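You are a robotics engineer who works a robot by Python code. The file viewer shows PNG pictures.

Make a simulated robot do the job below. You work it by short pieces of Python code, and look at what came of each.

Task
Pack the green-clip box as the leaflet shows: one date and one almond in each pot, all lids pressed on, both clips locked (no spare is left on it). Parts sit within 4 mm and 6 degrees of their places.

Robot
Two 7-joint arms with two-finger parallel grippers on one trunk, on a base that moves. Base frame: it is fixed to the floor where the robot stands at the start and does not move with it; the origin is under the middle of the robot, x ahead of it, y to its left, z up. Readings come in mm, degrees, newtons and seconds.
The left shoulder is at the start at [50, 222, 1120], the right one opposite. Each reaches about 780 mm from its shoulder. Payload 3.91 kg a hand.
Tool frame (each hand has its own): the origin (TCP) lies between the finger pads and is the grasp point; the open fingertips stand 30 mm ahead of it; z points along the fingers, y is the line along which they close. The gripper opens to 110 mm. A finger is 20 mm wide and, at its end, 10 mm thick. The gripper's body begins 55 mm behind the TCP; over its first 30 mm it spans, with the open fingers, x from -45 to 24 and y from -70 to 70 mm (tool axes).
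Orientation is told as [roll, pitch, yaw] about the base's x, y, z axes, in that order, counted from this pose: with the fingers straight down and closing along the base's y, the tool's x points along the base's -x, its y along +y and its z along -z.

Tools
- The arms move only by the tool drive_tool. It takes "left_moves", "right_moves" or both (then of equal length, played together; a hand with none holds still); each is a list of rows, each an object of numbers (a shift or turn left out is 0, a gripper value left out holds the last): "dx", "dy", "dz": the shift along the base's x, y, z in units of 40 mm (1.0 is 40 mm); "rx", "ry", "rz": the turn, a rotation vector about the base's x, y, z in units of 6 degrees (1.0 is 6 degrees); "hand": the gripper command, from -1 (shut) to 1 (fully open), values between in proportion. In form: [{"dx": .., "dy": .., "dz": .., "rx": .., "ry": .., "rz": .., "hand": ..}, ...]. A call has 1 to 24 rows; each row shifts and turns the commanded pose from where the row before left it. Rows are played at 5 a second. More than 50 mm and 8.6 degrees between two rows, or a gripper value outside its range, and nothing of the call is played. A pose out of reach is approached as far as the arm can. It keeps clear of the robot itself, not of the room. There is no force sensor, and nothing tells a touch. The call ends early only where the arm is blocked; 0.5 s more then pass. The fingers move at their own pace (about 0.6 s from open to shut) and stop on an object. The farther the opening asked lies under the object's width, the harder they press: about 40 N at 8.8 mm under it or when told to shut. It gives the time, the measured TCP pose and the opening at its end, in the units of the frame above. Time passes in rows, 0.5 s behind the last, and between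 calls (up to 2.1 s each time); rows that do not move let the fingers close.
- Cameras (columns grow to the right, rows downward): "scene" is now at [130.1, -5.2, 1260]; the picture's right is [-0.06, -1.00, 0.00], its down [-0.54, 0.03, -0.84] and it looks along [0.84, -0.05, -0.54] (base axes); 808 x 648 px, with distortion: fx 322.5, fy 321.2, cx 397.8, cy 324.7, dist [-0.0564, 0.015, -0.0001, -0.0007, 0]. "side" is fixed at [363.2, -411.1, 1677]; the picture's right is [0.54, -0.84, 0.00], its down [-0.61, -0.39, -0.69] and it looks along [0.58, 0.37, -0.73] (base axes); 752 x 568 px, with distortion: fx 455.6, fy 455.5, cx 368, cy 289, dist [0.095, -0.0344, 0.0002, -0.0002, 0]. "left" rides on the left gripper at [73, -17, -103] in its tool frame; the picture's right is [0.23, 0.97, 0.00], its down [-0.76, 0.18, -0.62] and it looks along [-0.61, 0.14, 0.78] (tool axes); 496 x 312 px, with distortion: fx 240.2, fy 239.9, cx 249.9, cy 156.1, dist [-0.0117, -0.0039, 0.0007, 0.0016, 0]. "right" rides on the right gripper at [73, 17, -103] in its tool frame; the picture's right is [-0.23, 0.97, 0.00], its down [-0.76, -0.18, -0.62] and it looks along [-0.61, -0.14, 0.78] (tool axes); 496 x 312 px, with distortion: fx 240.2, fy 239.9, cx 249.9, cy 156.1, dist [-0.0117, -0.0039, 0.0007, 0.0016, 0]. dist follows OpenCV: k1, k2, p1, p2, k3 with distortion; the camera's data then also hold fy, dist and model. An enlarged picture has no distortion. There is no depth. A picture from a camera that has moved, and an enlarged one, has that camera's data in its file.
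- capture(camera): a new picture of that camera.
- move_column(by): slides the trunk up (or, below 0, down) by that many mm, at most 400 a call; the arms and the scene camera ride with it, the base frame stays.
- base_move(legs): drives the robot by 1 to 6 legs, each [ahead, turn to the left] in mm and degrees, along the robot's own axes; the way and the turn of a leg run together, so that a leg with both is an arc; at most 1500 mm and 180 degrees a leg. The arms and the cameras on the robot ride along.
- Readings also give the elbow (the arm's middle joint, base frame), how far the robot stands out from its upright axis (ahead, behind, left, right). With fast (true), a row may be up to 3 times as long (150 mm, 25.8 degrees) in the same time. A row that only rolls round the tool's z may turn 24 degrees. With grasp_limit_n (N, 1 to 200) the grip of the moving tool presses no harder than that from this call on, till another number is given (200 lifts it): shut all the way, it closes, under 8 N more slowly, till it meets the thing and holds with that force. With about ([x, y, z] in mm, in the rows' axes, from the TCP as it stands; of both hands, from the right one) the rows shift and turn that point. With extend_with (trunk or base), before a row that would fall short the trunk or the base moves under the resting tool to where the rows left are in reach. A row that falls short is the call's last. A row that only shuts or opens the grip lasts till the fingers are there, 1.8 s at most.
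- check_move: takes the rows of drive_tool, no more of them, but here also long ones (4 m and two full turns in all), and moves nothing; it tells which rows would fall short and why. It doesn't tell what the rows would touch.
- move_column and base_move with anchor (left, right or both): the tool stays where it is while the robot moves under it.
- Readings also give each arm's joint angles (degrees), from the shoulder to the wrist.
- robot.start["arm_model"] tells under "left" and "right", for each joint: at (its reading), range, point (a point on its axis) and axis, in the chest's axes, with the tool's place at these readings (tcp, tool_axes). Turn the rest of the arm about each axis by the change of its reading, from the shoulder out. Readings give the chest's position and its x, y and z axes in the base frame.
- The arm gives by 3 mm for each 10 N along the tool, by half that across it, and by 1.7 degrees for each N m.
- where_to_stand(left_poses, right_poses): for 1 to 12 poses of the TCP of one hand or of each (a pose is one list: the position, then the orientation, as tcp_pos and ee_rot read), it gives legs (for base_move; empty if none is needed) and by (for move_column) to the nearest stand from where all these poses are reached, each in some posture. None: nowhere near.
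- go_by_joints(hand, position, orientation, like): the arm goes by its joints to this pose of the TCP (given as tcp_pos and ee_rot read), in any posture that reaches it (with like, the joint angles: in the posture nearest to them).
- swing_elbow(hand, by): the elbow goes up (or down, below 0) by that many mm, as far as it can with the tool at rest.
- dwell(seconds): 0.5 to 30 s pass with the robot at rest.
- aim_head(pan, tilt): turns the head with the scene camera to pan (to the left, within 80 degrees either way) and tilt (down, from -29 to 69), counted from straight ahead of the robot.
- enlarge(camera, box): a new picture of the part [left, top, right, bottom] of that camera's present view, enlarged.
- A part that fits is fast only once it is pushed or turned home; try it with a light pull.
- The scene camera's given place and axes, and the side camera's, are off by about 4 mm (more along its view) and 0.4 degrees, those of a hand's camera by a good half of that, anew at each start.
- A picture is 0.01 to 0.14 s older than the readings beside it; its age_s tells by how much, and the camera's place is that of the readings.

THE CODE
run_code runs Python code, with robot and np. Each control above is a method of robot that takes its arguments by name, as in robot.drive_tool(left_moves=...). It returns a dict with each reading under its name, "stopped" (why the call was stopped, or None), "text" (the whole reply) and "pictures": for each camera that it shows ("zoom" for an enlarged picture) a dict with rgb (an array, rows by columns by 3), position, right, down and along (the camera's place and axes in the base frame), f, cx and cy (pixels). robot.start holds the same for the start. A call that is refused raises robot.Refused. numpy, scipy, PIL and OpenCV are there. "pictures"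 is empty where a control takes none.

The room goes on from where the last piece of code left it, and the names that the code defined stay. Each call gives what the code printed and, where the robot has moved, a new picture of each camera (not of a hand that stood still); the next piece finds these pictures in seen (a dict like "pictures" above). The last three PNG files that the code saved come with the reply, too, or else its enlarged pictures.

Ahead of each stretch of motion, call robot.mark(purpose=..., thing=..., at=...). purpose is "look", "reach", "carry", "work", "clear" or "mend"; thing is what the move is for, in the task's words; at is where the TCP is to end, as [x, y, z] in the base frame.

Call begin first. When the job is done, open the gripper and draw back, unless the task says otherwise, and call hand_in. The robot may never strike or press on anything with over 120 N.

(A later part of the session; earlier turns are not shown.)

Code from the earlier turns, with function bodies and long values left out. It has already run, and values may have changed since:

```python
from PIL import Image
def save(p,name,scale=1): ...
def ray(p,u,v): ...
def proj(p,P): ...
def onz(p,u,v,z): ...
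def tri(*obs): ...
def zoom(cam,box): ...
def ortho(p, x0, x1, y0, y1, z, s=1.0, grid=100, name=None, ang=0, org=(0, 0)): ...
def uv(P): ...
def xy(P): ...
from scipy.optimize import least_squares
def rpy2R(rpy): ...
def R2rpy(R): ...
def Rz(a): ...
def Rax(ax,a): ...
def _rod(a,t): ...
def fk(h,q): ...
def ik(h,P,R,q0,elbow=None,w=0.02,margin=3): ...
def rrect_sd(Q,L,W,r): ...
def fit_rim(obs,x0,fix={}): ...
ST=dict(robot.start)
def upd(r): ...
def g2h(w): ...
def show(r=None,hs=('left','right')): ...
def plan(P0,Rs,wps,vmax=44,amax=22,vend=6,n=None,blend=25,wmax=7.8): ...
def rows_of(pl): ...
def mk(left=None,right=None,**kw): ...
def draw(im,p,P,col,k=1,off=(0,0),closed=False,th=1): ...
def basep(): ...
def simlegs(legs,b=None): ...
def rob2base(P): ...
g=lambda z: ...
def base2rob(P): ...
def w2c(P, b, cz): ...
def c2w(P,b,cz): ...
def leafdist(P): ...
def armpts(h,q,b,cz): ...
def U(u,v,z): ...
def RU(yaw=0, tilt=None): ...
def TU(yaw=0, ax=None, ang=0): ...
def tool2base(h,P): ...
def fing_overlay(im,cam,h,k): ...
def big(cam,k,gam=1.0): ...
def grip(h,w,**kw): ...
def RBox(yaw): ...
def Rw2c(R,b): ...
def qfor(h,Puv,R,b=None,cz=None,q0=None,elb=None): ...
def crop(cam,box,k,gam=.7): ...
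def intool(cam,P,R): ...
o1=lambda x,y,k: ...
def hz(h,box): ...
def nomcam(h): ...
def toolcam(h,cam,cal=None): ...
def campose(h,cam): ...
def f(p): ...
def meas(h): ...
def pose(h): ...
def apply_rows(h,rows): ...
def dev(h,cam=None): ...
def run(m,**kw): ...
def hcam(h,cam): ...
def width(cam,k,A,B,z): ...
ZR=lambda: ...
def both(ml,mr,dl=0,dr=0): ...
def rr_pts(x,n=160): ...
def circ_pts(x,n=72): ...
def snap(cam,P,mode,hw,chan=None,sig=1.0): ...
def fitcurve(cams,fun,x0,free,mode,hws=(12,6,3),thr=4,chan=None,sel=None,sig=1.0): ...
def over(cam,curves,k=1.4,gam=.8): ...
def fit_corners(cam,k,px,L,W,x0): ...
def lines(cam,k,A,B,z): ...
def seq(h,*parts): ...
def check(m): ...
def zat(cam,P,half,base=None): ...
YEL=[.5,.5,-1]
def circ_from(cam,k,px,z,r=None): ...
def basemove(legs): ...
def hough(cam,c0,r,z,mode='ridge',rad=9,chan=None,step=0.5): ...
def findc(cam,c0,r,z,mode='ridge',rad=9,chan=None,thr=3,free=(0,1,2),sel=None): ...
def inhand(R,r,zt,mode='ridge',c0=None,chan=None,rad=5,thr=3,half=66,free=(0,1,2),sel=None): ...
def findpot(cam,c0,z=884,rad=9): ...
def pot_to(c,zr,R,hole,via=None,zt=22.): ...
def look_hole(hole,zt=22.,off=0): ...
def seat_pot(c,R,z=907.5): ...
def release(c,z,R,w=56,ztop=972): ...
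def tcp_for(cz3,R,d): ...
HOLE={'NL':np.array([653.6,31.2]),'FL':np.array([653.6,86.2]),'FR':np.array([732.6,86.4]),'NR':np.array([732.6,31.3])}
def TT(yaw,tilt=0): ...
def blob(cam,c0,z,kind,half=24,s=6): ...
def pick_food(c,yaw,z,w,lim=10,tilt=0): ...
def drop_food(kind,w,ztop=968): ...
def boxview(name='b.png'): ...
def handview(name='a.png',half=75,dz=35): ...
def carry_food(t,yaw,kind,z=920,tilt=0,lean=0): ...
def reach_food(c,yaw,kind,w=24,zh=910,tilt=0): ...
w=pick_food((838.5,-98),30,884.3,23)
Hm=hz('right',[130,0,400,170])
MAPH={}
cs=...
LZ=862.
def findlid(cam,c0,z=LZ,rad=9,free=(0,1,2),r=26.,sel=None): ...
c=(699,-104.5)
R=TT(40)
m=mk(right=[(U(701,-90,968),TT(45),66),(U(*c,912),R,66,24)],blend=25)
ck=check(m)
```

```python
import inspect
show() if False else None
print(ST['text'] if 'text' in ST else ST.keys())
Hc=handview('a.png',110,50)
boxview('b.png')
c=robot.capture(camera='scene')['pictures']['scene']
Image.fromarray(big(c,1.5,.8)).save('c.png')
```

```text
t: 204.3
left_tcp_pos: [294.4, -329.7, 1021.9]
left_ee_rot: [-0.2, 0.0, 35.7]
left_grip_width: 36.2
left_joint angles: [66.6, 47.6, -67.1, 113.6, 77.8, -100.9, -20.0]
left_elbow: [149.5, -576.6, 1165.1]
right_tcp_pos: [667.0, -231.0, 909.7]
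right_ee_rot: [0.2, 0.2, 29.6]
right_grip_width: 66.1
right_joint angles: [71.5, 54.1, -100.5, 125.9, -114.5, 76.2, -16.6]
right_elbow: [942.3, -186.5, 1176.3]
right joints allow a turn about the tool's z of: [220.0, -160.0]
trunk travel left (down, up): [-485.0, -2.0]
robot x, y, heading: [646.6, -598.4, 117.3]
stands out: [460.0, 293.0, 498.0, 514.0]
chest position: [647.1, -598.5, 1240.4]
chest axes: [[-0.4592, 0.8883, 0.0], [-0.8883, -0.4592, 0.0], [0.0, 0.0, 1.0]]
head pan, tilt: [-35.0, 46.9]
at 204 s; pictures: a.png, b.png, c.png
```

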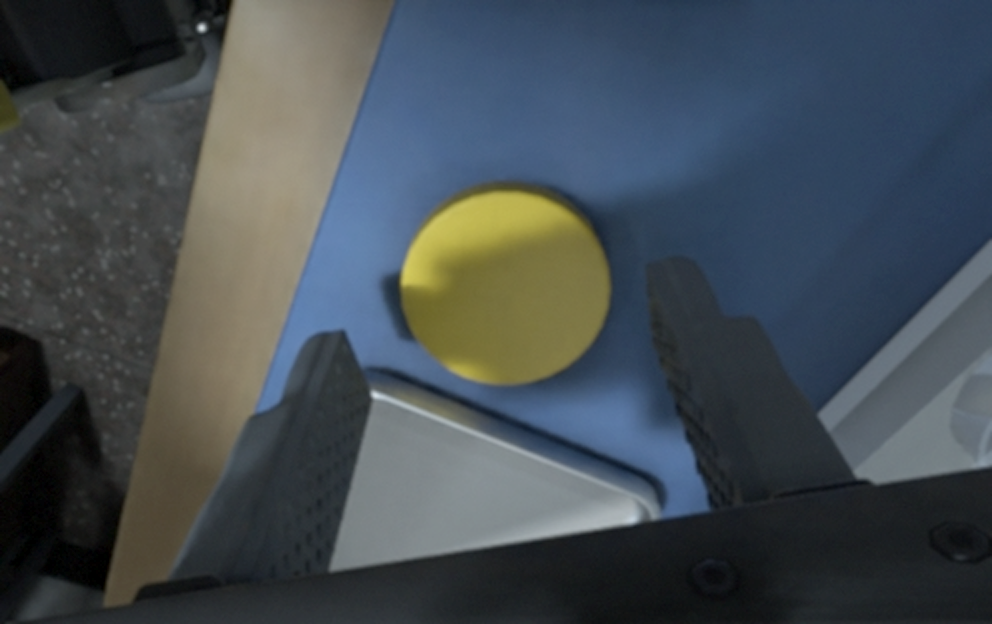

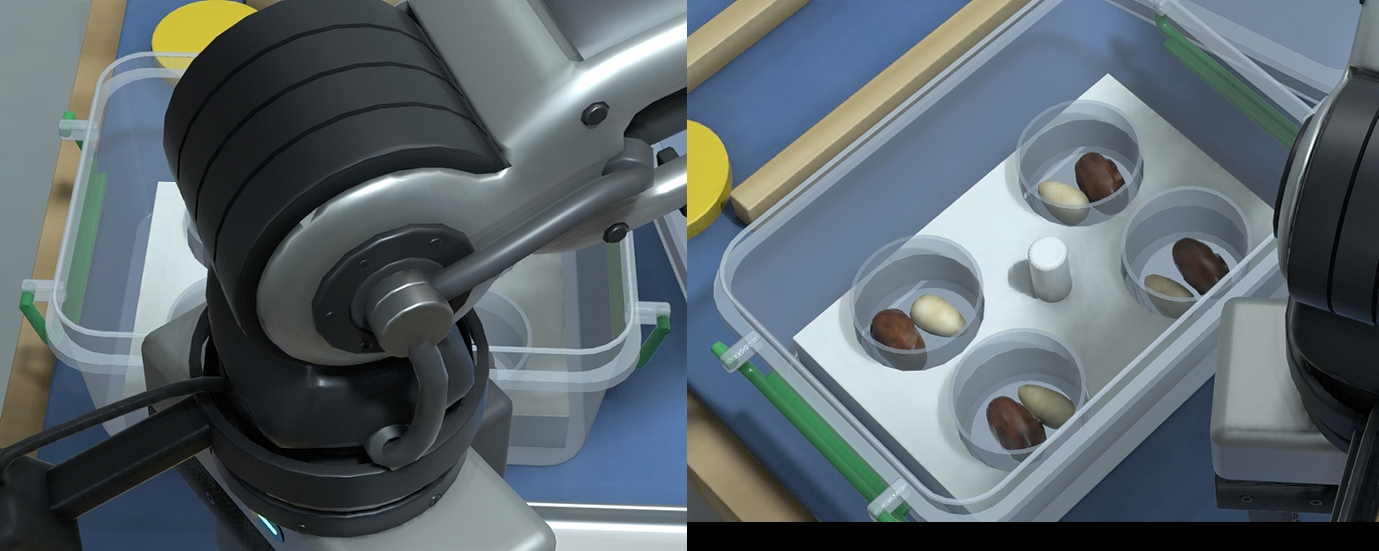

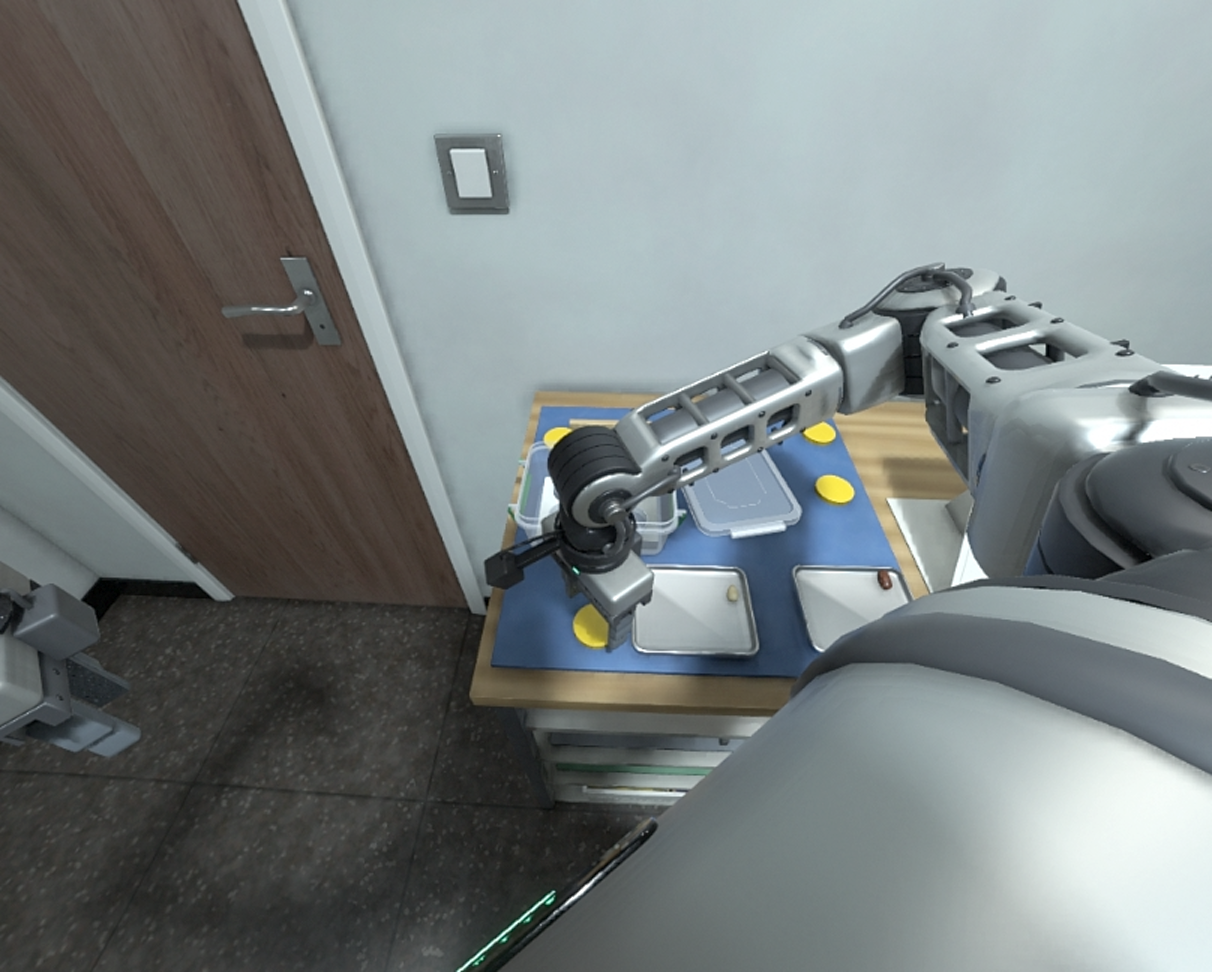

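```python
R=TT(40); c=(698.8,-103.1)
robot.mark(purpose='reach',thing='pot lid',at=U(*c,884).tolist())
m=seq('right',[(U(*c,884),R,66,20)],('hand',0))
print(len(m['right_moves']))
r=run(m,grasp_limit_n=40)
Hc=handview('a.png',80,30)
```

```text
3
t 205.9 chest 1240.4 base [646.6, -598.4, 117.3]
  right cmd [ 698.8 -103.1  884. ] dev [-0.4 -1.1 -1.6] [0.  0.3 0.1] w 51.6 q [68.4, 53.0, -101.9, 122.5, -117.7, 73.2, -17.4] elb [ 960.1  -16.2 1164.7]
at 206 s; pictures: scene, right, side, a.png
```

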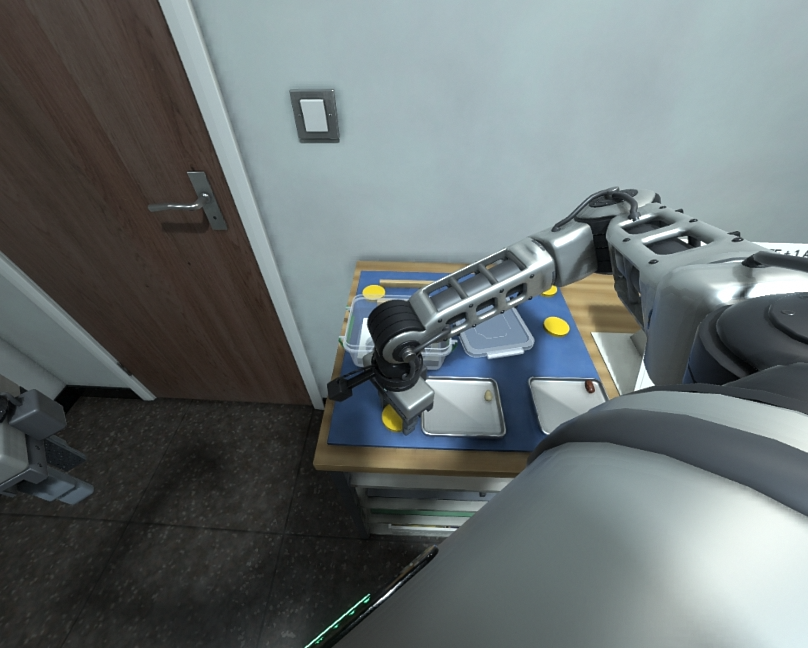

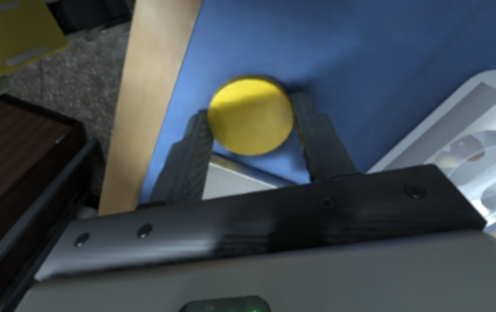

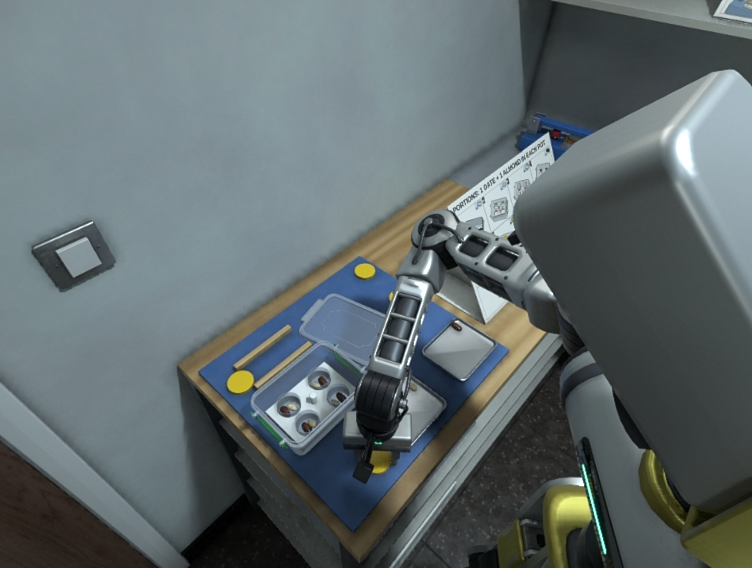

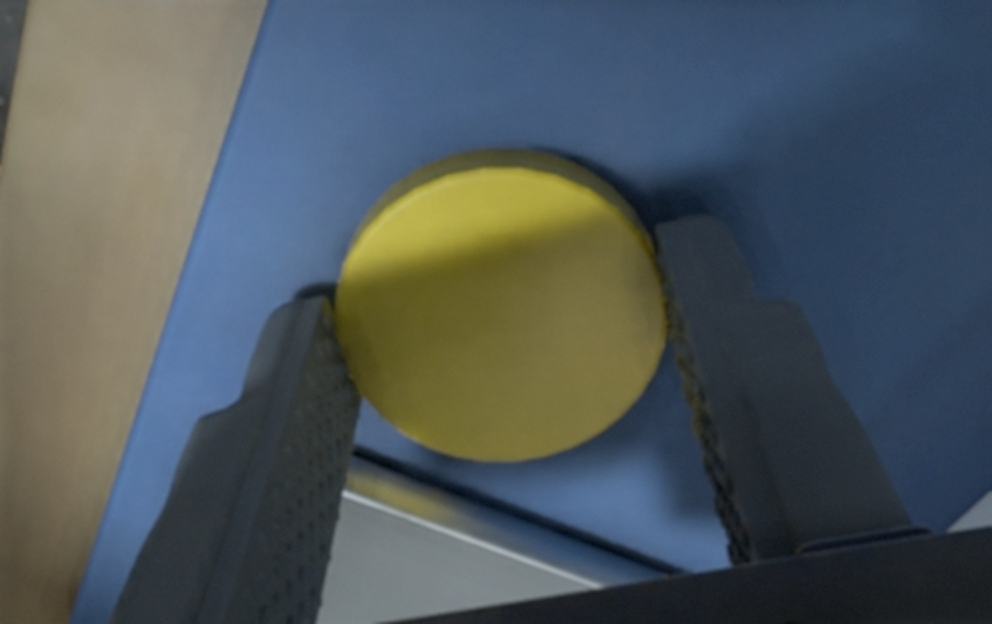

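```python
def lidin(zt=21.5,free=(0,1,3),show=None,r=26.):
    P=uv(pose('right')[0]); Hc=zat('right',U(P[0],P[1],P[2]-zt-8),66)
    x,e=findc(Hc,P[:2],r,P[2]-zt,'in',5,YEL,10,free)
    print('lid',x.round(2),'off',(x[:2]-P[:2]).round(2),'below TCP',round(P[2]-x[3],2),e)
    if show: Image.fromarray(over(Hc,[circ_pts(x)],2)).save(show)
    return x,Hc
x,Hc=lidin(show='a.png')
x,Hc=lidin(free=(0,1,2))
R=TT(90); c=HOLE['FL']
robot.mark(purpose='carry',thing='pot lid',at=U(*c,930).tolist())
m=seq('right',[(U(698.8,-103.1,975),TT(50),None),(U(c[0]+3,c[1]-25,985),R,None),(U(*c,975),R,None),(U(*c,932),R,None,26)])
print(len(m['right_moves'])); check(m)
```

```text
lid [ 697.8 -103.5   26.   861. ] off [-1.  -0.4] below TCP 23.05 (np.float64(12.0), (67, 72, 0.26))
lid [ 697.  -103.9   25.7  862.5] off [-1.8 -0.8] below TCP 21.5 (np.float64(12.0), (67, 72, 0.24))
11
11 rows: every row is in reach
at 206 s; pictures: scene, side, a.png
```

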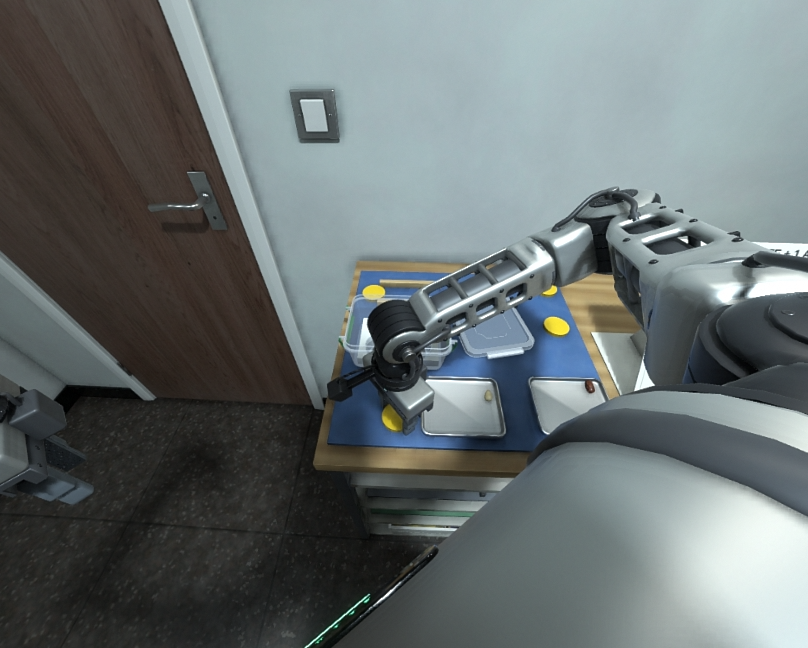

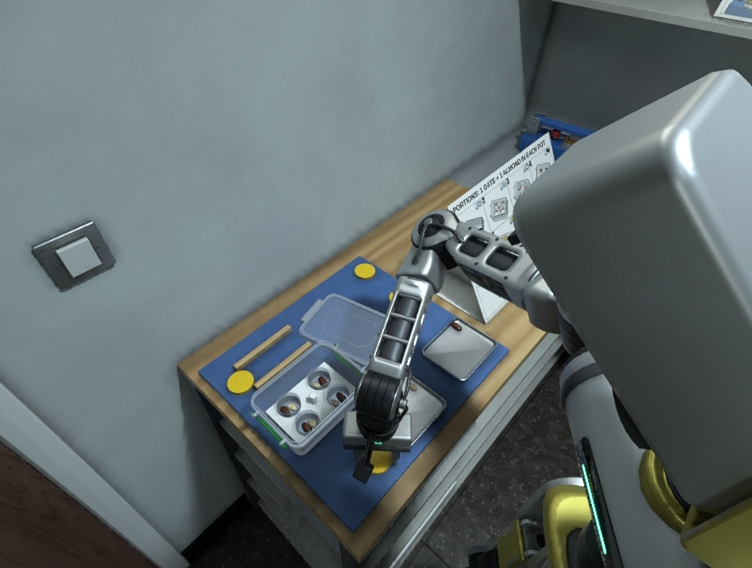

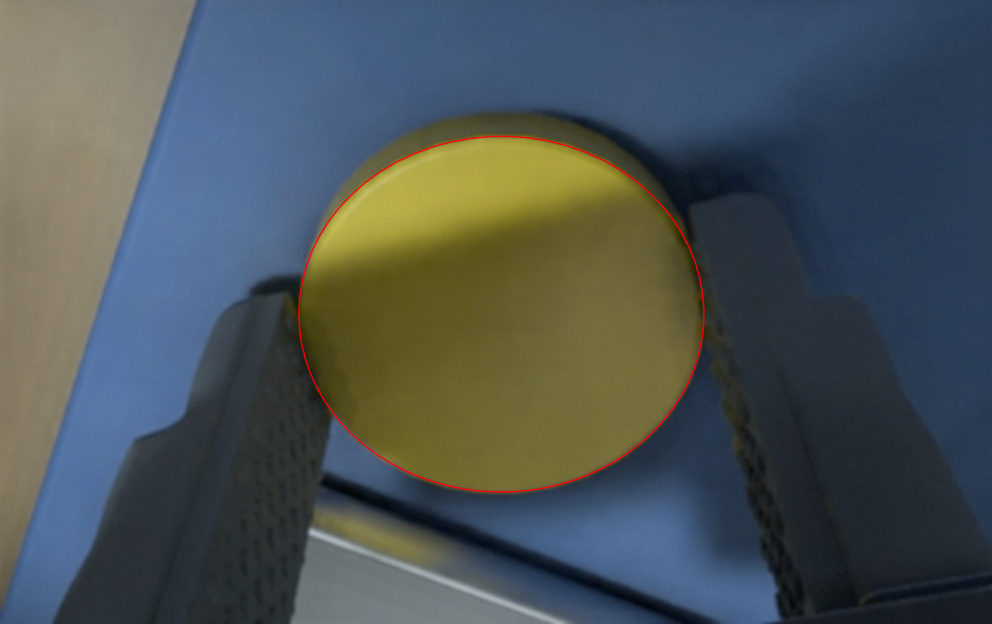

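```python
R=TT(90); c=HOLE['FL']
robot.mark(purpose='carry',thing='pot lid',at=U(*c,910).tolist())
m=seq('right',[(U(698.8,-103.1,980),TT(50),None),(U(c[0]+3,c[1]-25,988),R,None),(U(*c,975),R,None),(U(*c,930),R,None,26)])
r=run(m)
x,Hc=lidin()
P=uv(pose('right')[0])
Hc=zat('right',U(P[0]+10,P[1]-15,880),95)
cur=[circ_pts(x)]
for n in HOLE:
    try:
        y,e=findc(Hc,HOLE[n],23.1,873.5,'out',5,thr=8); print(n,y.round(2),(y[:2]-HOLE[n]).round(2),e); cur.append(circ_pts(y))
    except Exception as ex: print(n,ex)
Image.fromarray(over(Hc,cur,2)).save('a.png'); Image.fromarray(big(Hc,2,.8)).save('c.png')
boxview()
```

```text
t 208.7 chest 1242.8 base [646.6, -598.4, 117.3]
  right cmd [653.6  86.2 930. ] dev [ 1.9 -1.1  0.2] [-0.1  0.  -0.3] w 51.6 q [78.3, 46.8, -95.7, 83.7, -96.5, 74.9, -103.7] elb [ 917.8   -3.4 1198.5]
lid [653.   82.5  26.  909.9] off [-0.6 -3.7] below TCP 20.07 (np.float64(12.0), (36, 62, 0.89))
NL [653.3  33.   23.1 873.5] [-0.3  1.9] (np.float64(9.2), (37, 43, 0.25))
FL [653.2  93.2  27.9 873.5] [-0.4  7. ] (np.float64(4.8), (21, 28, 0.71))
FR [731.5  88.5  23.  873.5] [-1.1  2.1] (np.float64(11.5), (66, 68, 0.22))
NR [731.6  33.6  23.1 873.5] [-0.9  2.3] (np.float64(10.3), (53, 57, 0.24))
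at 209 s; pictures: scene, right, side, a.png, c.png, b.png
```

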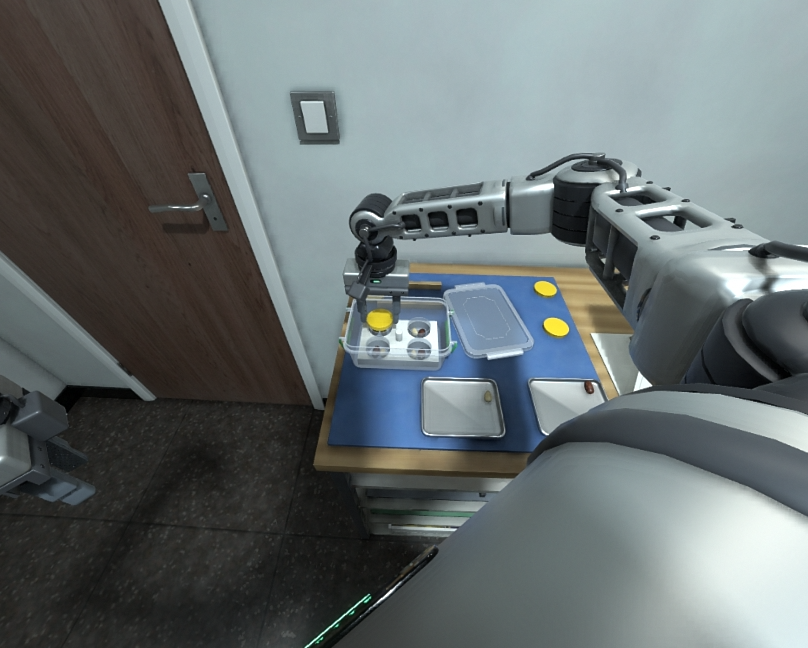

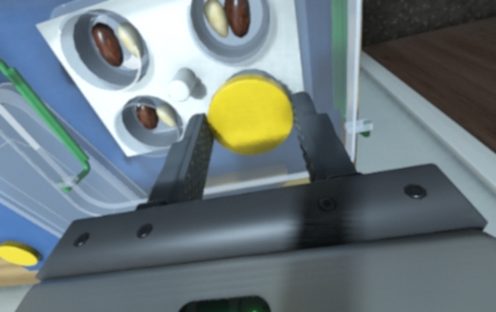

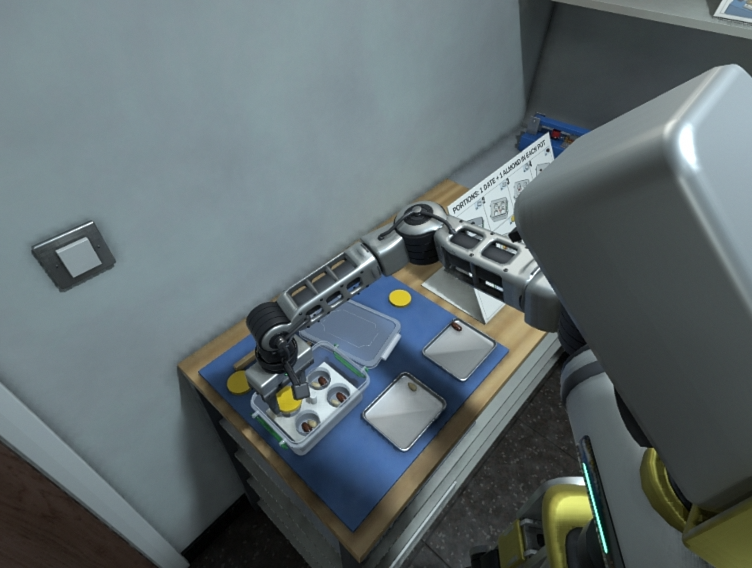

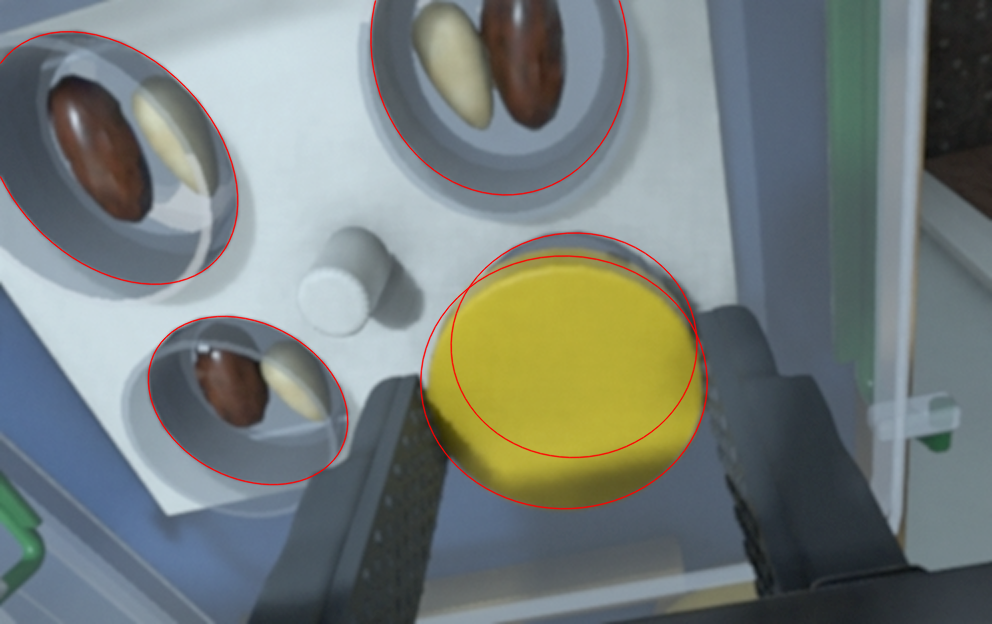

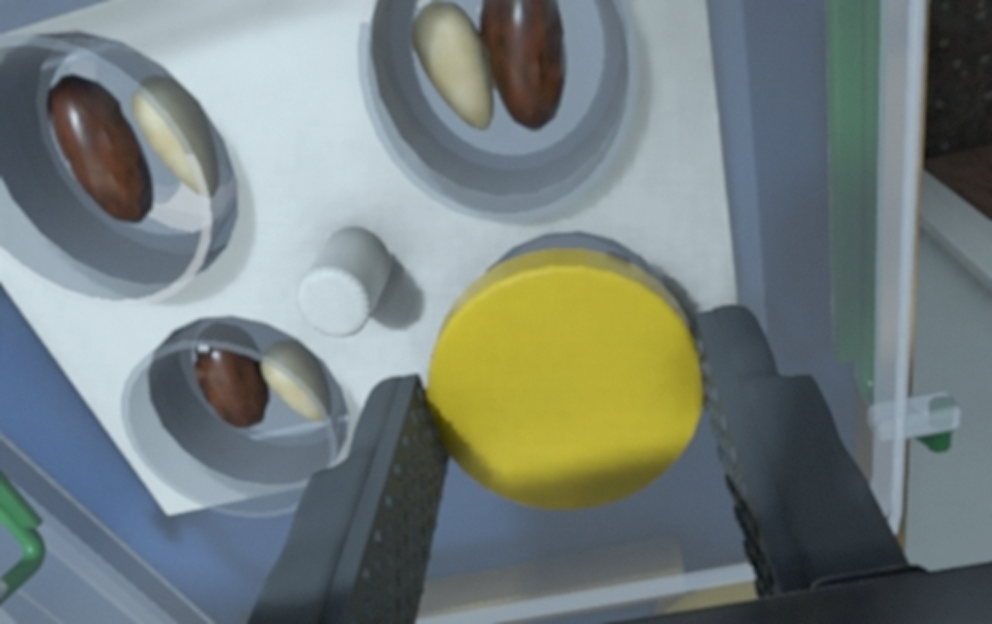

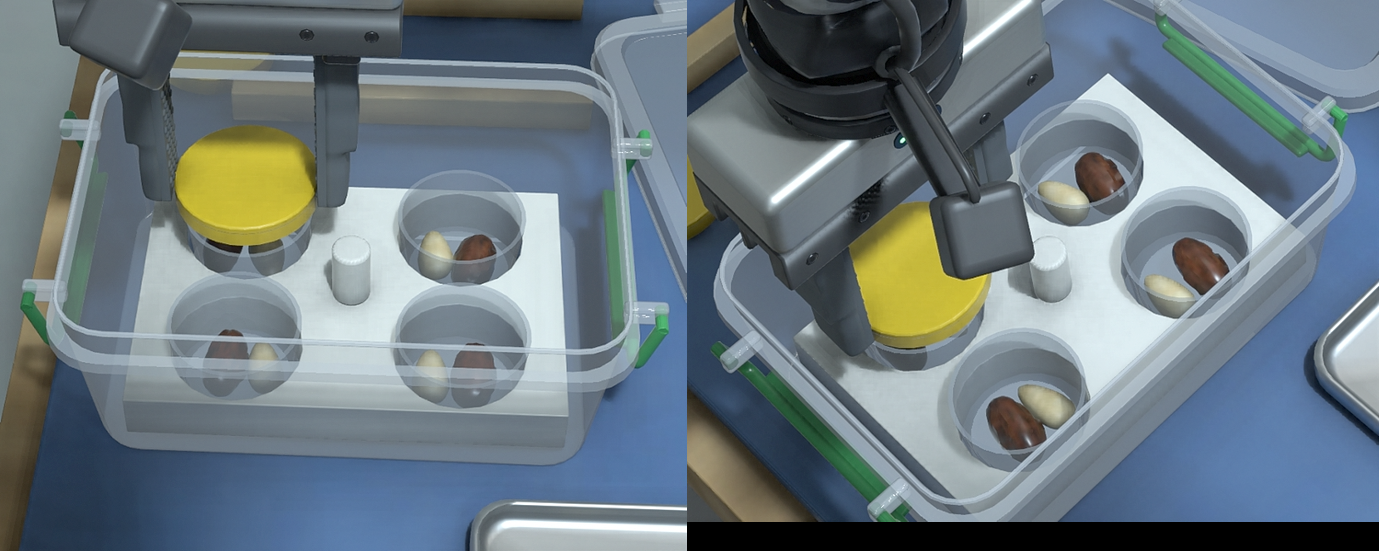

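```python
from scipy.spatial import ConvexHull
def lid_sil(cam,x,n=72,hgt=10.5,tilt=(0,0)):
    """silhouette points of a lid: top circle on the side away from the camera, bottom circle on the near side"""
    u,v,r,z=x[:4]; t=np.linspace(0,2*np.pi,n,endpoint=False); d=uv(cam['position'])[:2]-np.array(lid_sil.c0); d/=np.linalg.norm(d)
    near=(np.cos(t)*d[0]+np.sin(t)*d[1])>lid_sil.k
    return xy(np.c_[u+r*np.cos(t),v+r*np.sin(t),np.where(near,z-hgt,z)]),near
def fitlid(cam,x0,free=(0,1,3),hgt=10.5):
    lid_sil.c0=x0[:2]; D=np.linalg.norm(uv(cam['position'])[:2]-np.array(x0[:2])); lid_sil.k=26/max(D,27)
    _,near=lid_sil(cam,x0); edge=np.zeros(72,bool)
    for s in(-2,-1,1,2): edge|=near!=np.roll(near,s)
    return fitcurve([cam],lambda x:lid_sil(cam,x,hgt=hgt)[0],x0,list(free),'in',hws=(8,4,3),thr=10,chan=YEL,sel=lambda c,P:~edge)
P=uv(pose('right')[0]); Hl=zat('right',U(P[0],P[1],P[2]-30),66)
for fr in((0,1,3),(0,1,2),(0,1)):
    x,e=fitlid(Hl,[P[0],P[1]-1,26,P[2]-23],fr); print(x.round(2),(x[:2]-P[:2]).round(2),round(P[2]-x[3],2),e)
Image.fromarray(over(Hl,[circ_pts(x),circ_pts(x-[0,0,0,10.5])],2)).save('a.png')
def holes(cam,names,free=(0,1,2),x0=(0,0,0)):
    fun=lambda x:np.vstack([circ_pts([HOLE[n][0]+x[0],HOLE[n][1]+x[1],23.1,873.5+x[2]]) for n in names])
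    # snap each circle on its own
    x=np.array(x0,float)
    for hw in(6,4,3):
        sn=[snap(cam,circ_pts([HOLE[n][0]+x[0],HOLE[n][1]+x[1],23.1,873.5+x[2]]),'out',hw,None,1.0) for n in names]
        def f(p):
            y=x.copy(); y[list(free)]=p
            return np.concatenate([((proj(cam,circ_pts([HOLE[n][0]+y[0],HOLE[n][1]+y[1],23.1,873.5+y[2]]))-s[0])*s[1]).sum(1)[s[2]>8] for n,s in zip(names,sn)])
        s=least_squares(f,x[list(free)],loss='cauchy',f_scale=.8); x[list(free)]=s.x
    return x,(int((np.abs(s.fun)<1.2).sum()),len(s.fun),round(float(np.median(np.abs(s.fun))),2))
Hc=zat('right',U(P[0]+25,P[1]-25,880),110)
for fr in((0,1,2),(0,1)): print(holes(Hc,['NL','FR','NR'],fr,(-.8,2,0)))
```

```text
[653.7  86.7  26.  905. ] [0.1 0.5] 25.05 (57, 64, 0.27)
[653.4  85.5  25.6 907. ] [-0.2 -0.7] 23.0 (56, 64, 0.25)
[653.5  86.   26.  907. ] [-0.1 -0.2] 23.0 (22, 64, 1.95)
(array([-0.5,  2.4, -0.9]), (166, 184, 0.28))
(array([-1. ,  2.2,  0. ]), (157, 184, 0.5))
at 209 s; pictures: a.png
```

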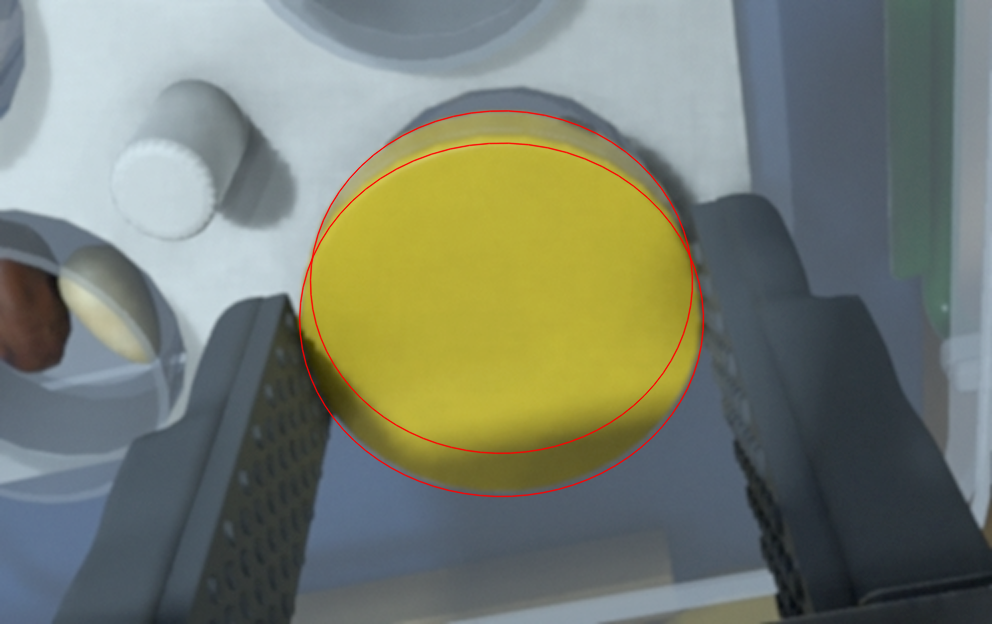

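```python
c=np.array([653.4,89.4])
r=run(seq('right',[(U(*c,926),R,None,8),(U(*c,920),R,None,6)]))
def lidcheck(names,tgt,show=True,x0=(0,0,0)):
    P=uv(pose('right')[0]); Hl=zat('right',U(P[0],P[1],P[2]-30),66)
    x,e=fitlid(Hl,[P[0],P[1]-1,25.6,P[2]-22.5],(0,1,3),hgt=9.5); print('lid',x.round(2),'off',(x[:2]-P[:2]).round(2),round(P[2]-x[3],2),e)
    Hc=hcam('right',robot.capture(camera='right')['pictures']['right']); mid=np.mean([HOLE[n] for n in names]+[HOLE[tgt]],0)
    Hc=zat('right',U(*mid,880),115)
    h=None
    if names:
        h,e=holes(Hc,names,(0,1,2),x0); print('holes',h.round(2),e,'-> target',(np.array(HOLE[tgt])+h[:2]).round(2),'lid-target',(x[:2]-HOLE[tgt]-h[:2]).round(2))
    if show: Image.fromarray(big(Hc,2,.8)).save('a.png'); boxview()
    return x,h
x,h=lidcheck(['NL','FR','NR'],'FL',x0=(-.5,2.4,-.9))
a=big(zat('scene',U(657,88,885),22),.85,.8); b_=big(zat('side',U(657,88,885),22),.92,.8); H=max(a.shape[0],b_.shape[0])
Image.fromarray(np.hstack([np.pad(q,((0,H-q.shape[0]),(0,0),(0,0))) for q in(a,b_)])).save('c.png')
```

```text
t 209.6 chest 1242.8 base [646.6, -598.4, 117.3]
  right cmd [653.4  89.4 920. ] dev [ 0.3 -0.9 -0.6] [-0.1  0.  -0.2] w 51.6 q [77.2, 46.0, -95.9, 81.8, -96.8, 73.8, -104.7] elb [ 912.    -1.2 1190.2]
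lid [653.1  88.3  25.6 897.5] off [-0.3 -1.1] 22.53 (57, 64, 0.25)
holes [-0.4  1.9 -0.7] (167, 183, 0.28) -> target [653.2  88.1] lid-target [-0.1  0.2]
at 210 s; pictures: scene, right, side, a.png, b.png, c.png
```

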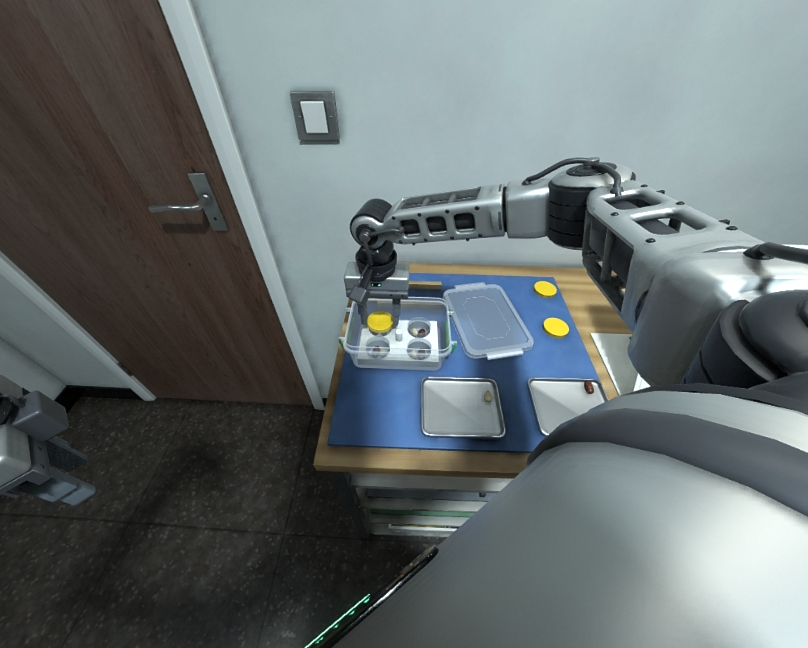

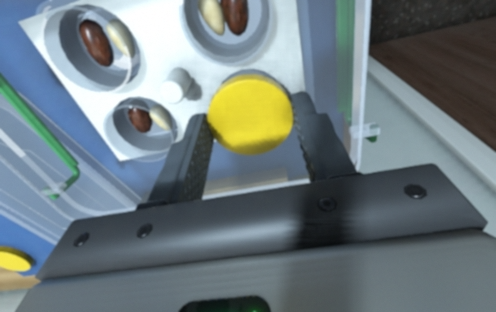

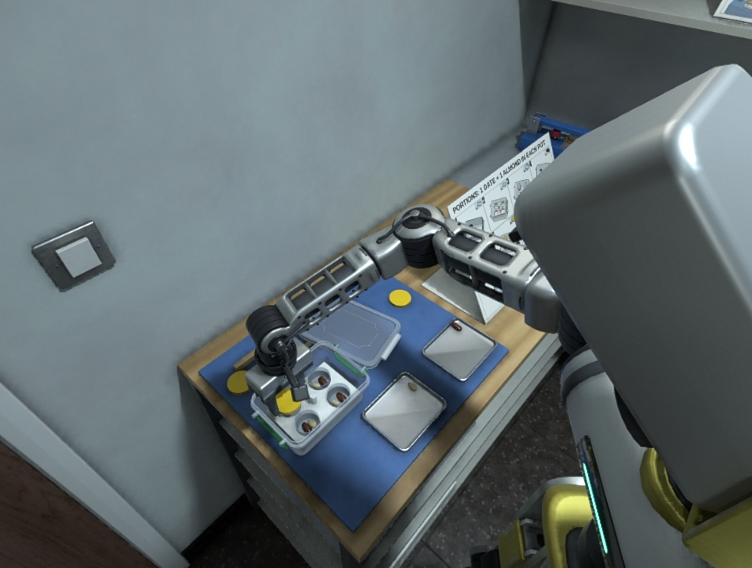

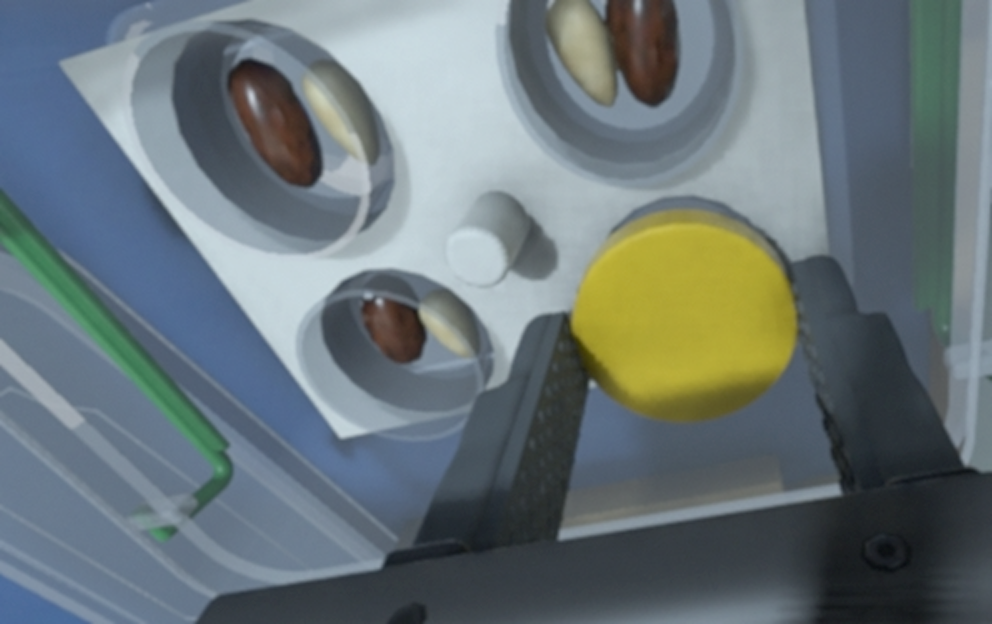

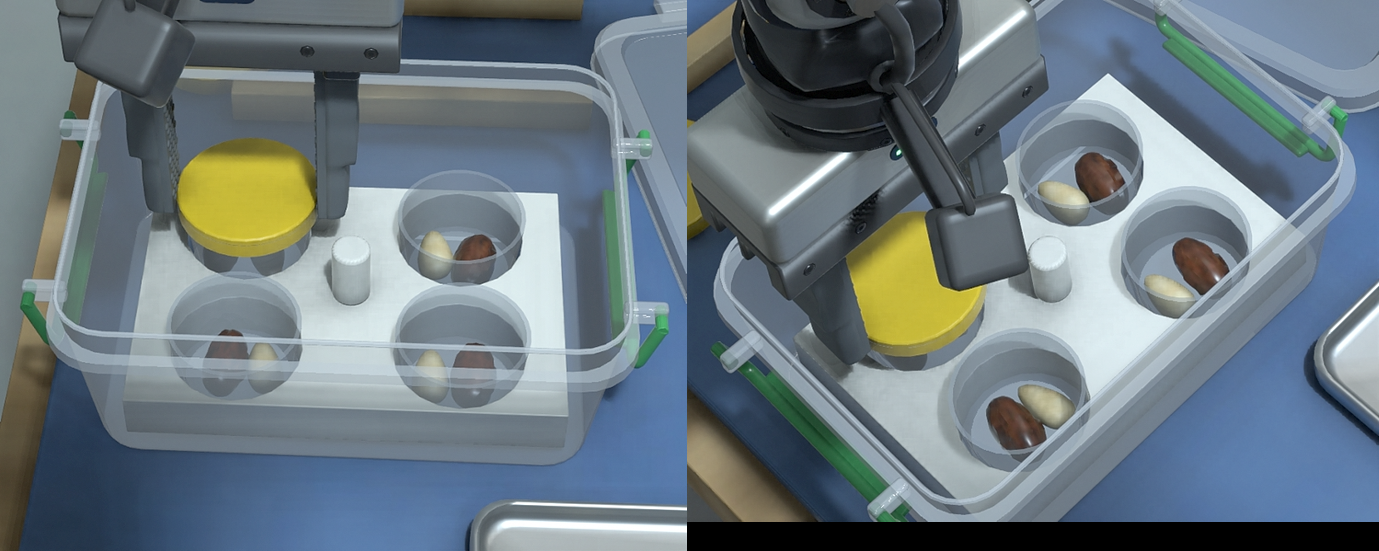

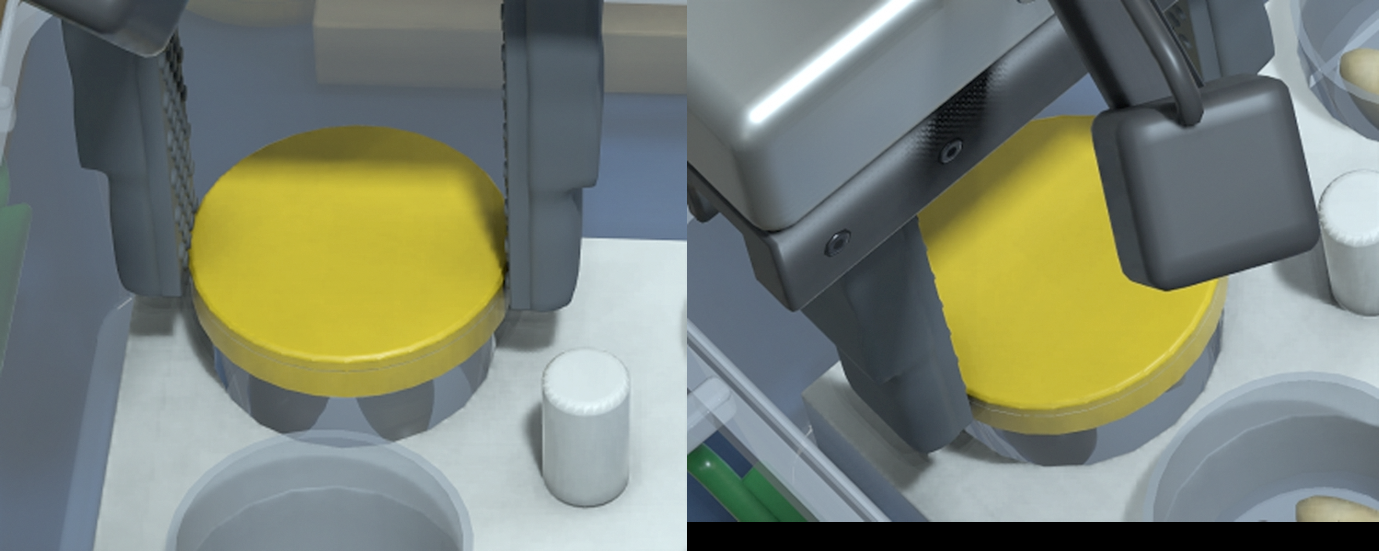

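```python
c=np.array([653.5,89.2])
robot.mark(purpose='work',thing='pot lid',at=U(*c,909).tolist())
r=run(seq('right',[(U(*c,902.5),R,None,4),dict(vend=2)]))
x,h=lidcheck(['NL','FR','NR'],'FL',x0=(-.5,2.4,3))
def twoview(P,half=22,name='c.png'):
    a=big(zat('scene',P,half),.85,.8); b_=big(zat('side',P,half),.92,.8); H=max(a.shape[0],b_.shape[0])
    Image.fromarray(np.hstack([np.pad(q,((0,H-q.shape[0]),(0,0),(0,0))) for q in(a,b_)])).save(name)
twoview(U(657,88,885))
```

```text
t 210.8 chest 1244.1 base [646.6, -598.4, 117.3]
  right cmd [653.5  89.2 902.5] dev [-1.7 -0.7  8.9] [ 0.3  0.2 -0.3] w 51.6 q [76.2, 45.1, -96.0, 80.3, -97.3, 72.8, -105.0] elb [ 915.9   -4.2 1185.8]
lid [653.4  88.7  25.6 878.7] off [-0.1 -0.5] 23.78 (48, 64, 0.73)
holes [-2.   1.8  6.1] (59, 135, 1.59) -> target [651.6  88. ] lid-target [1.9 0.6]
at 211 s; pictures: scene, right, side, a.png, b.png, c.png
```

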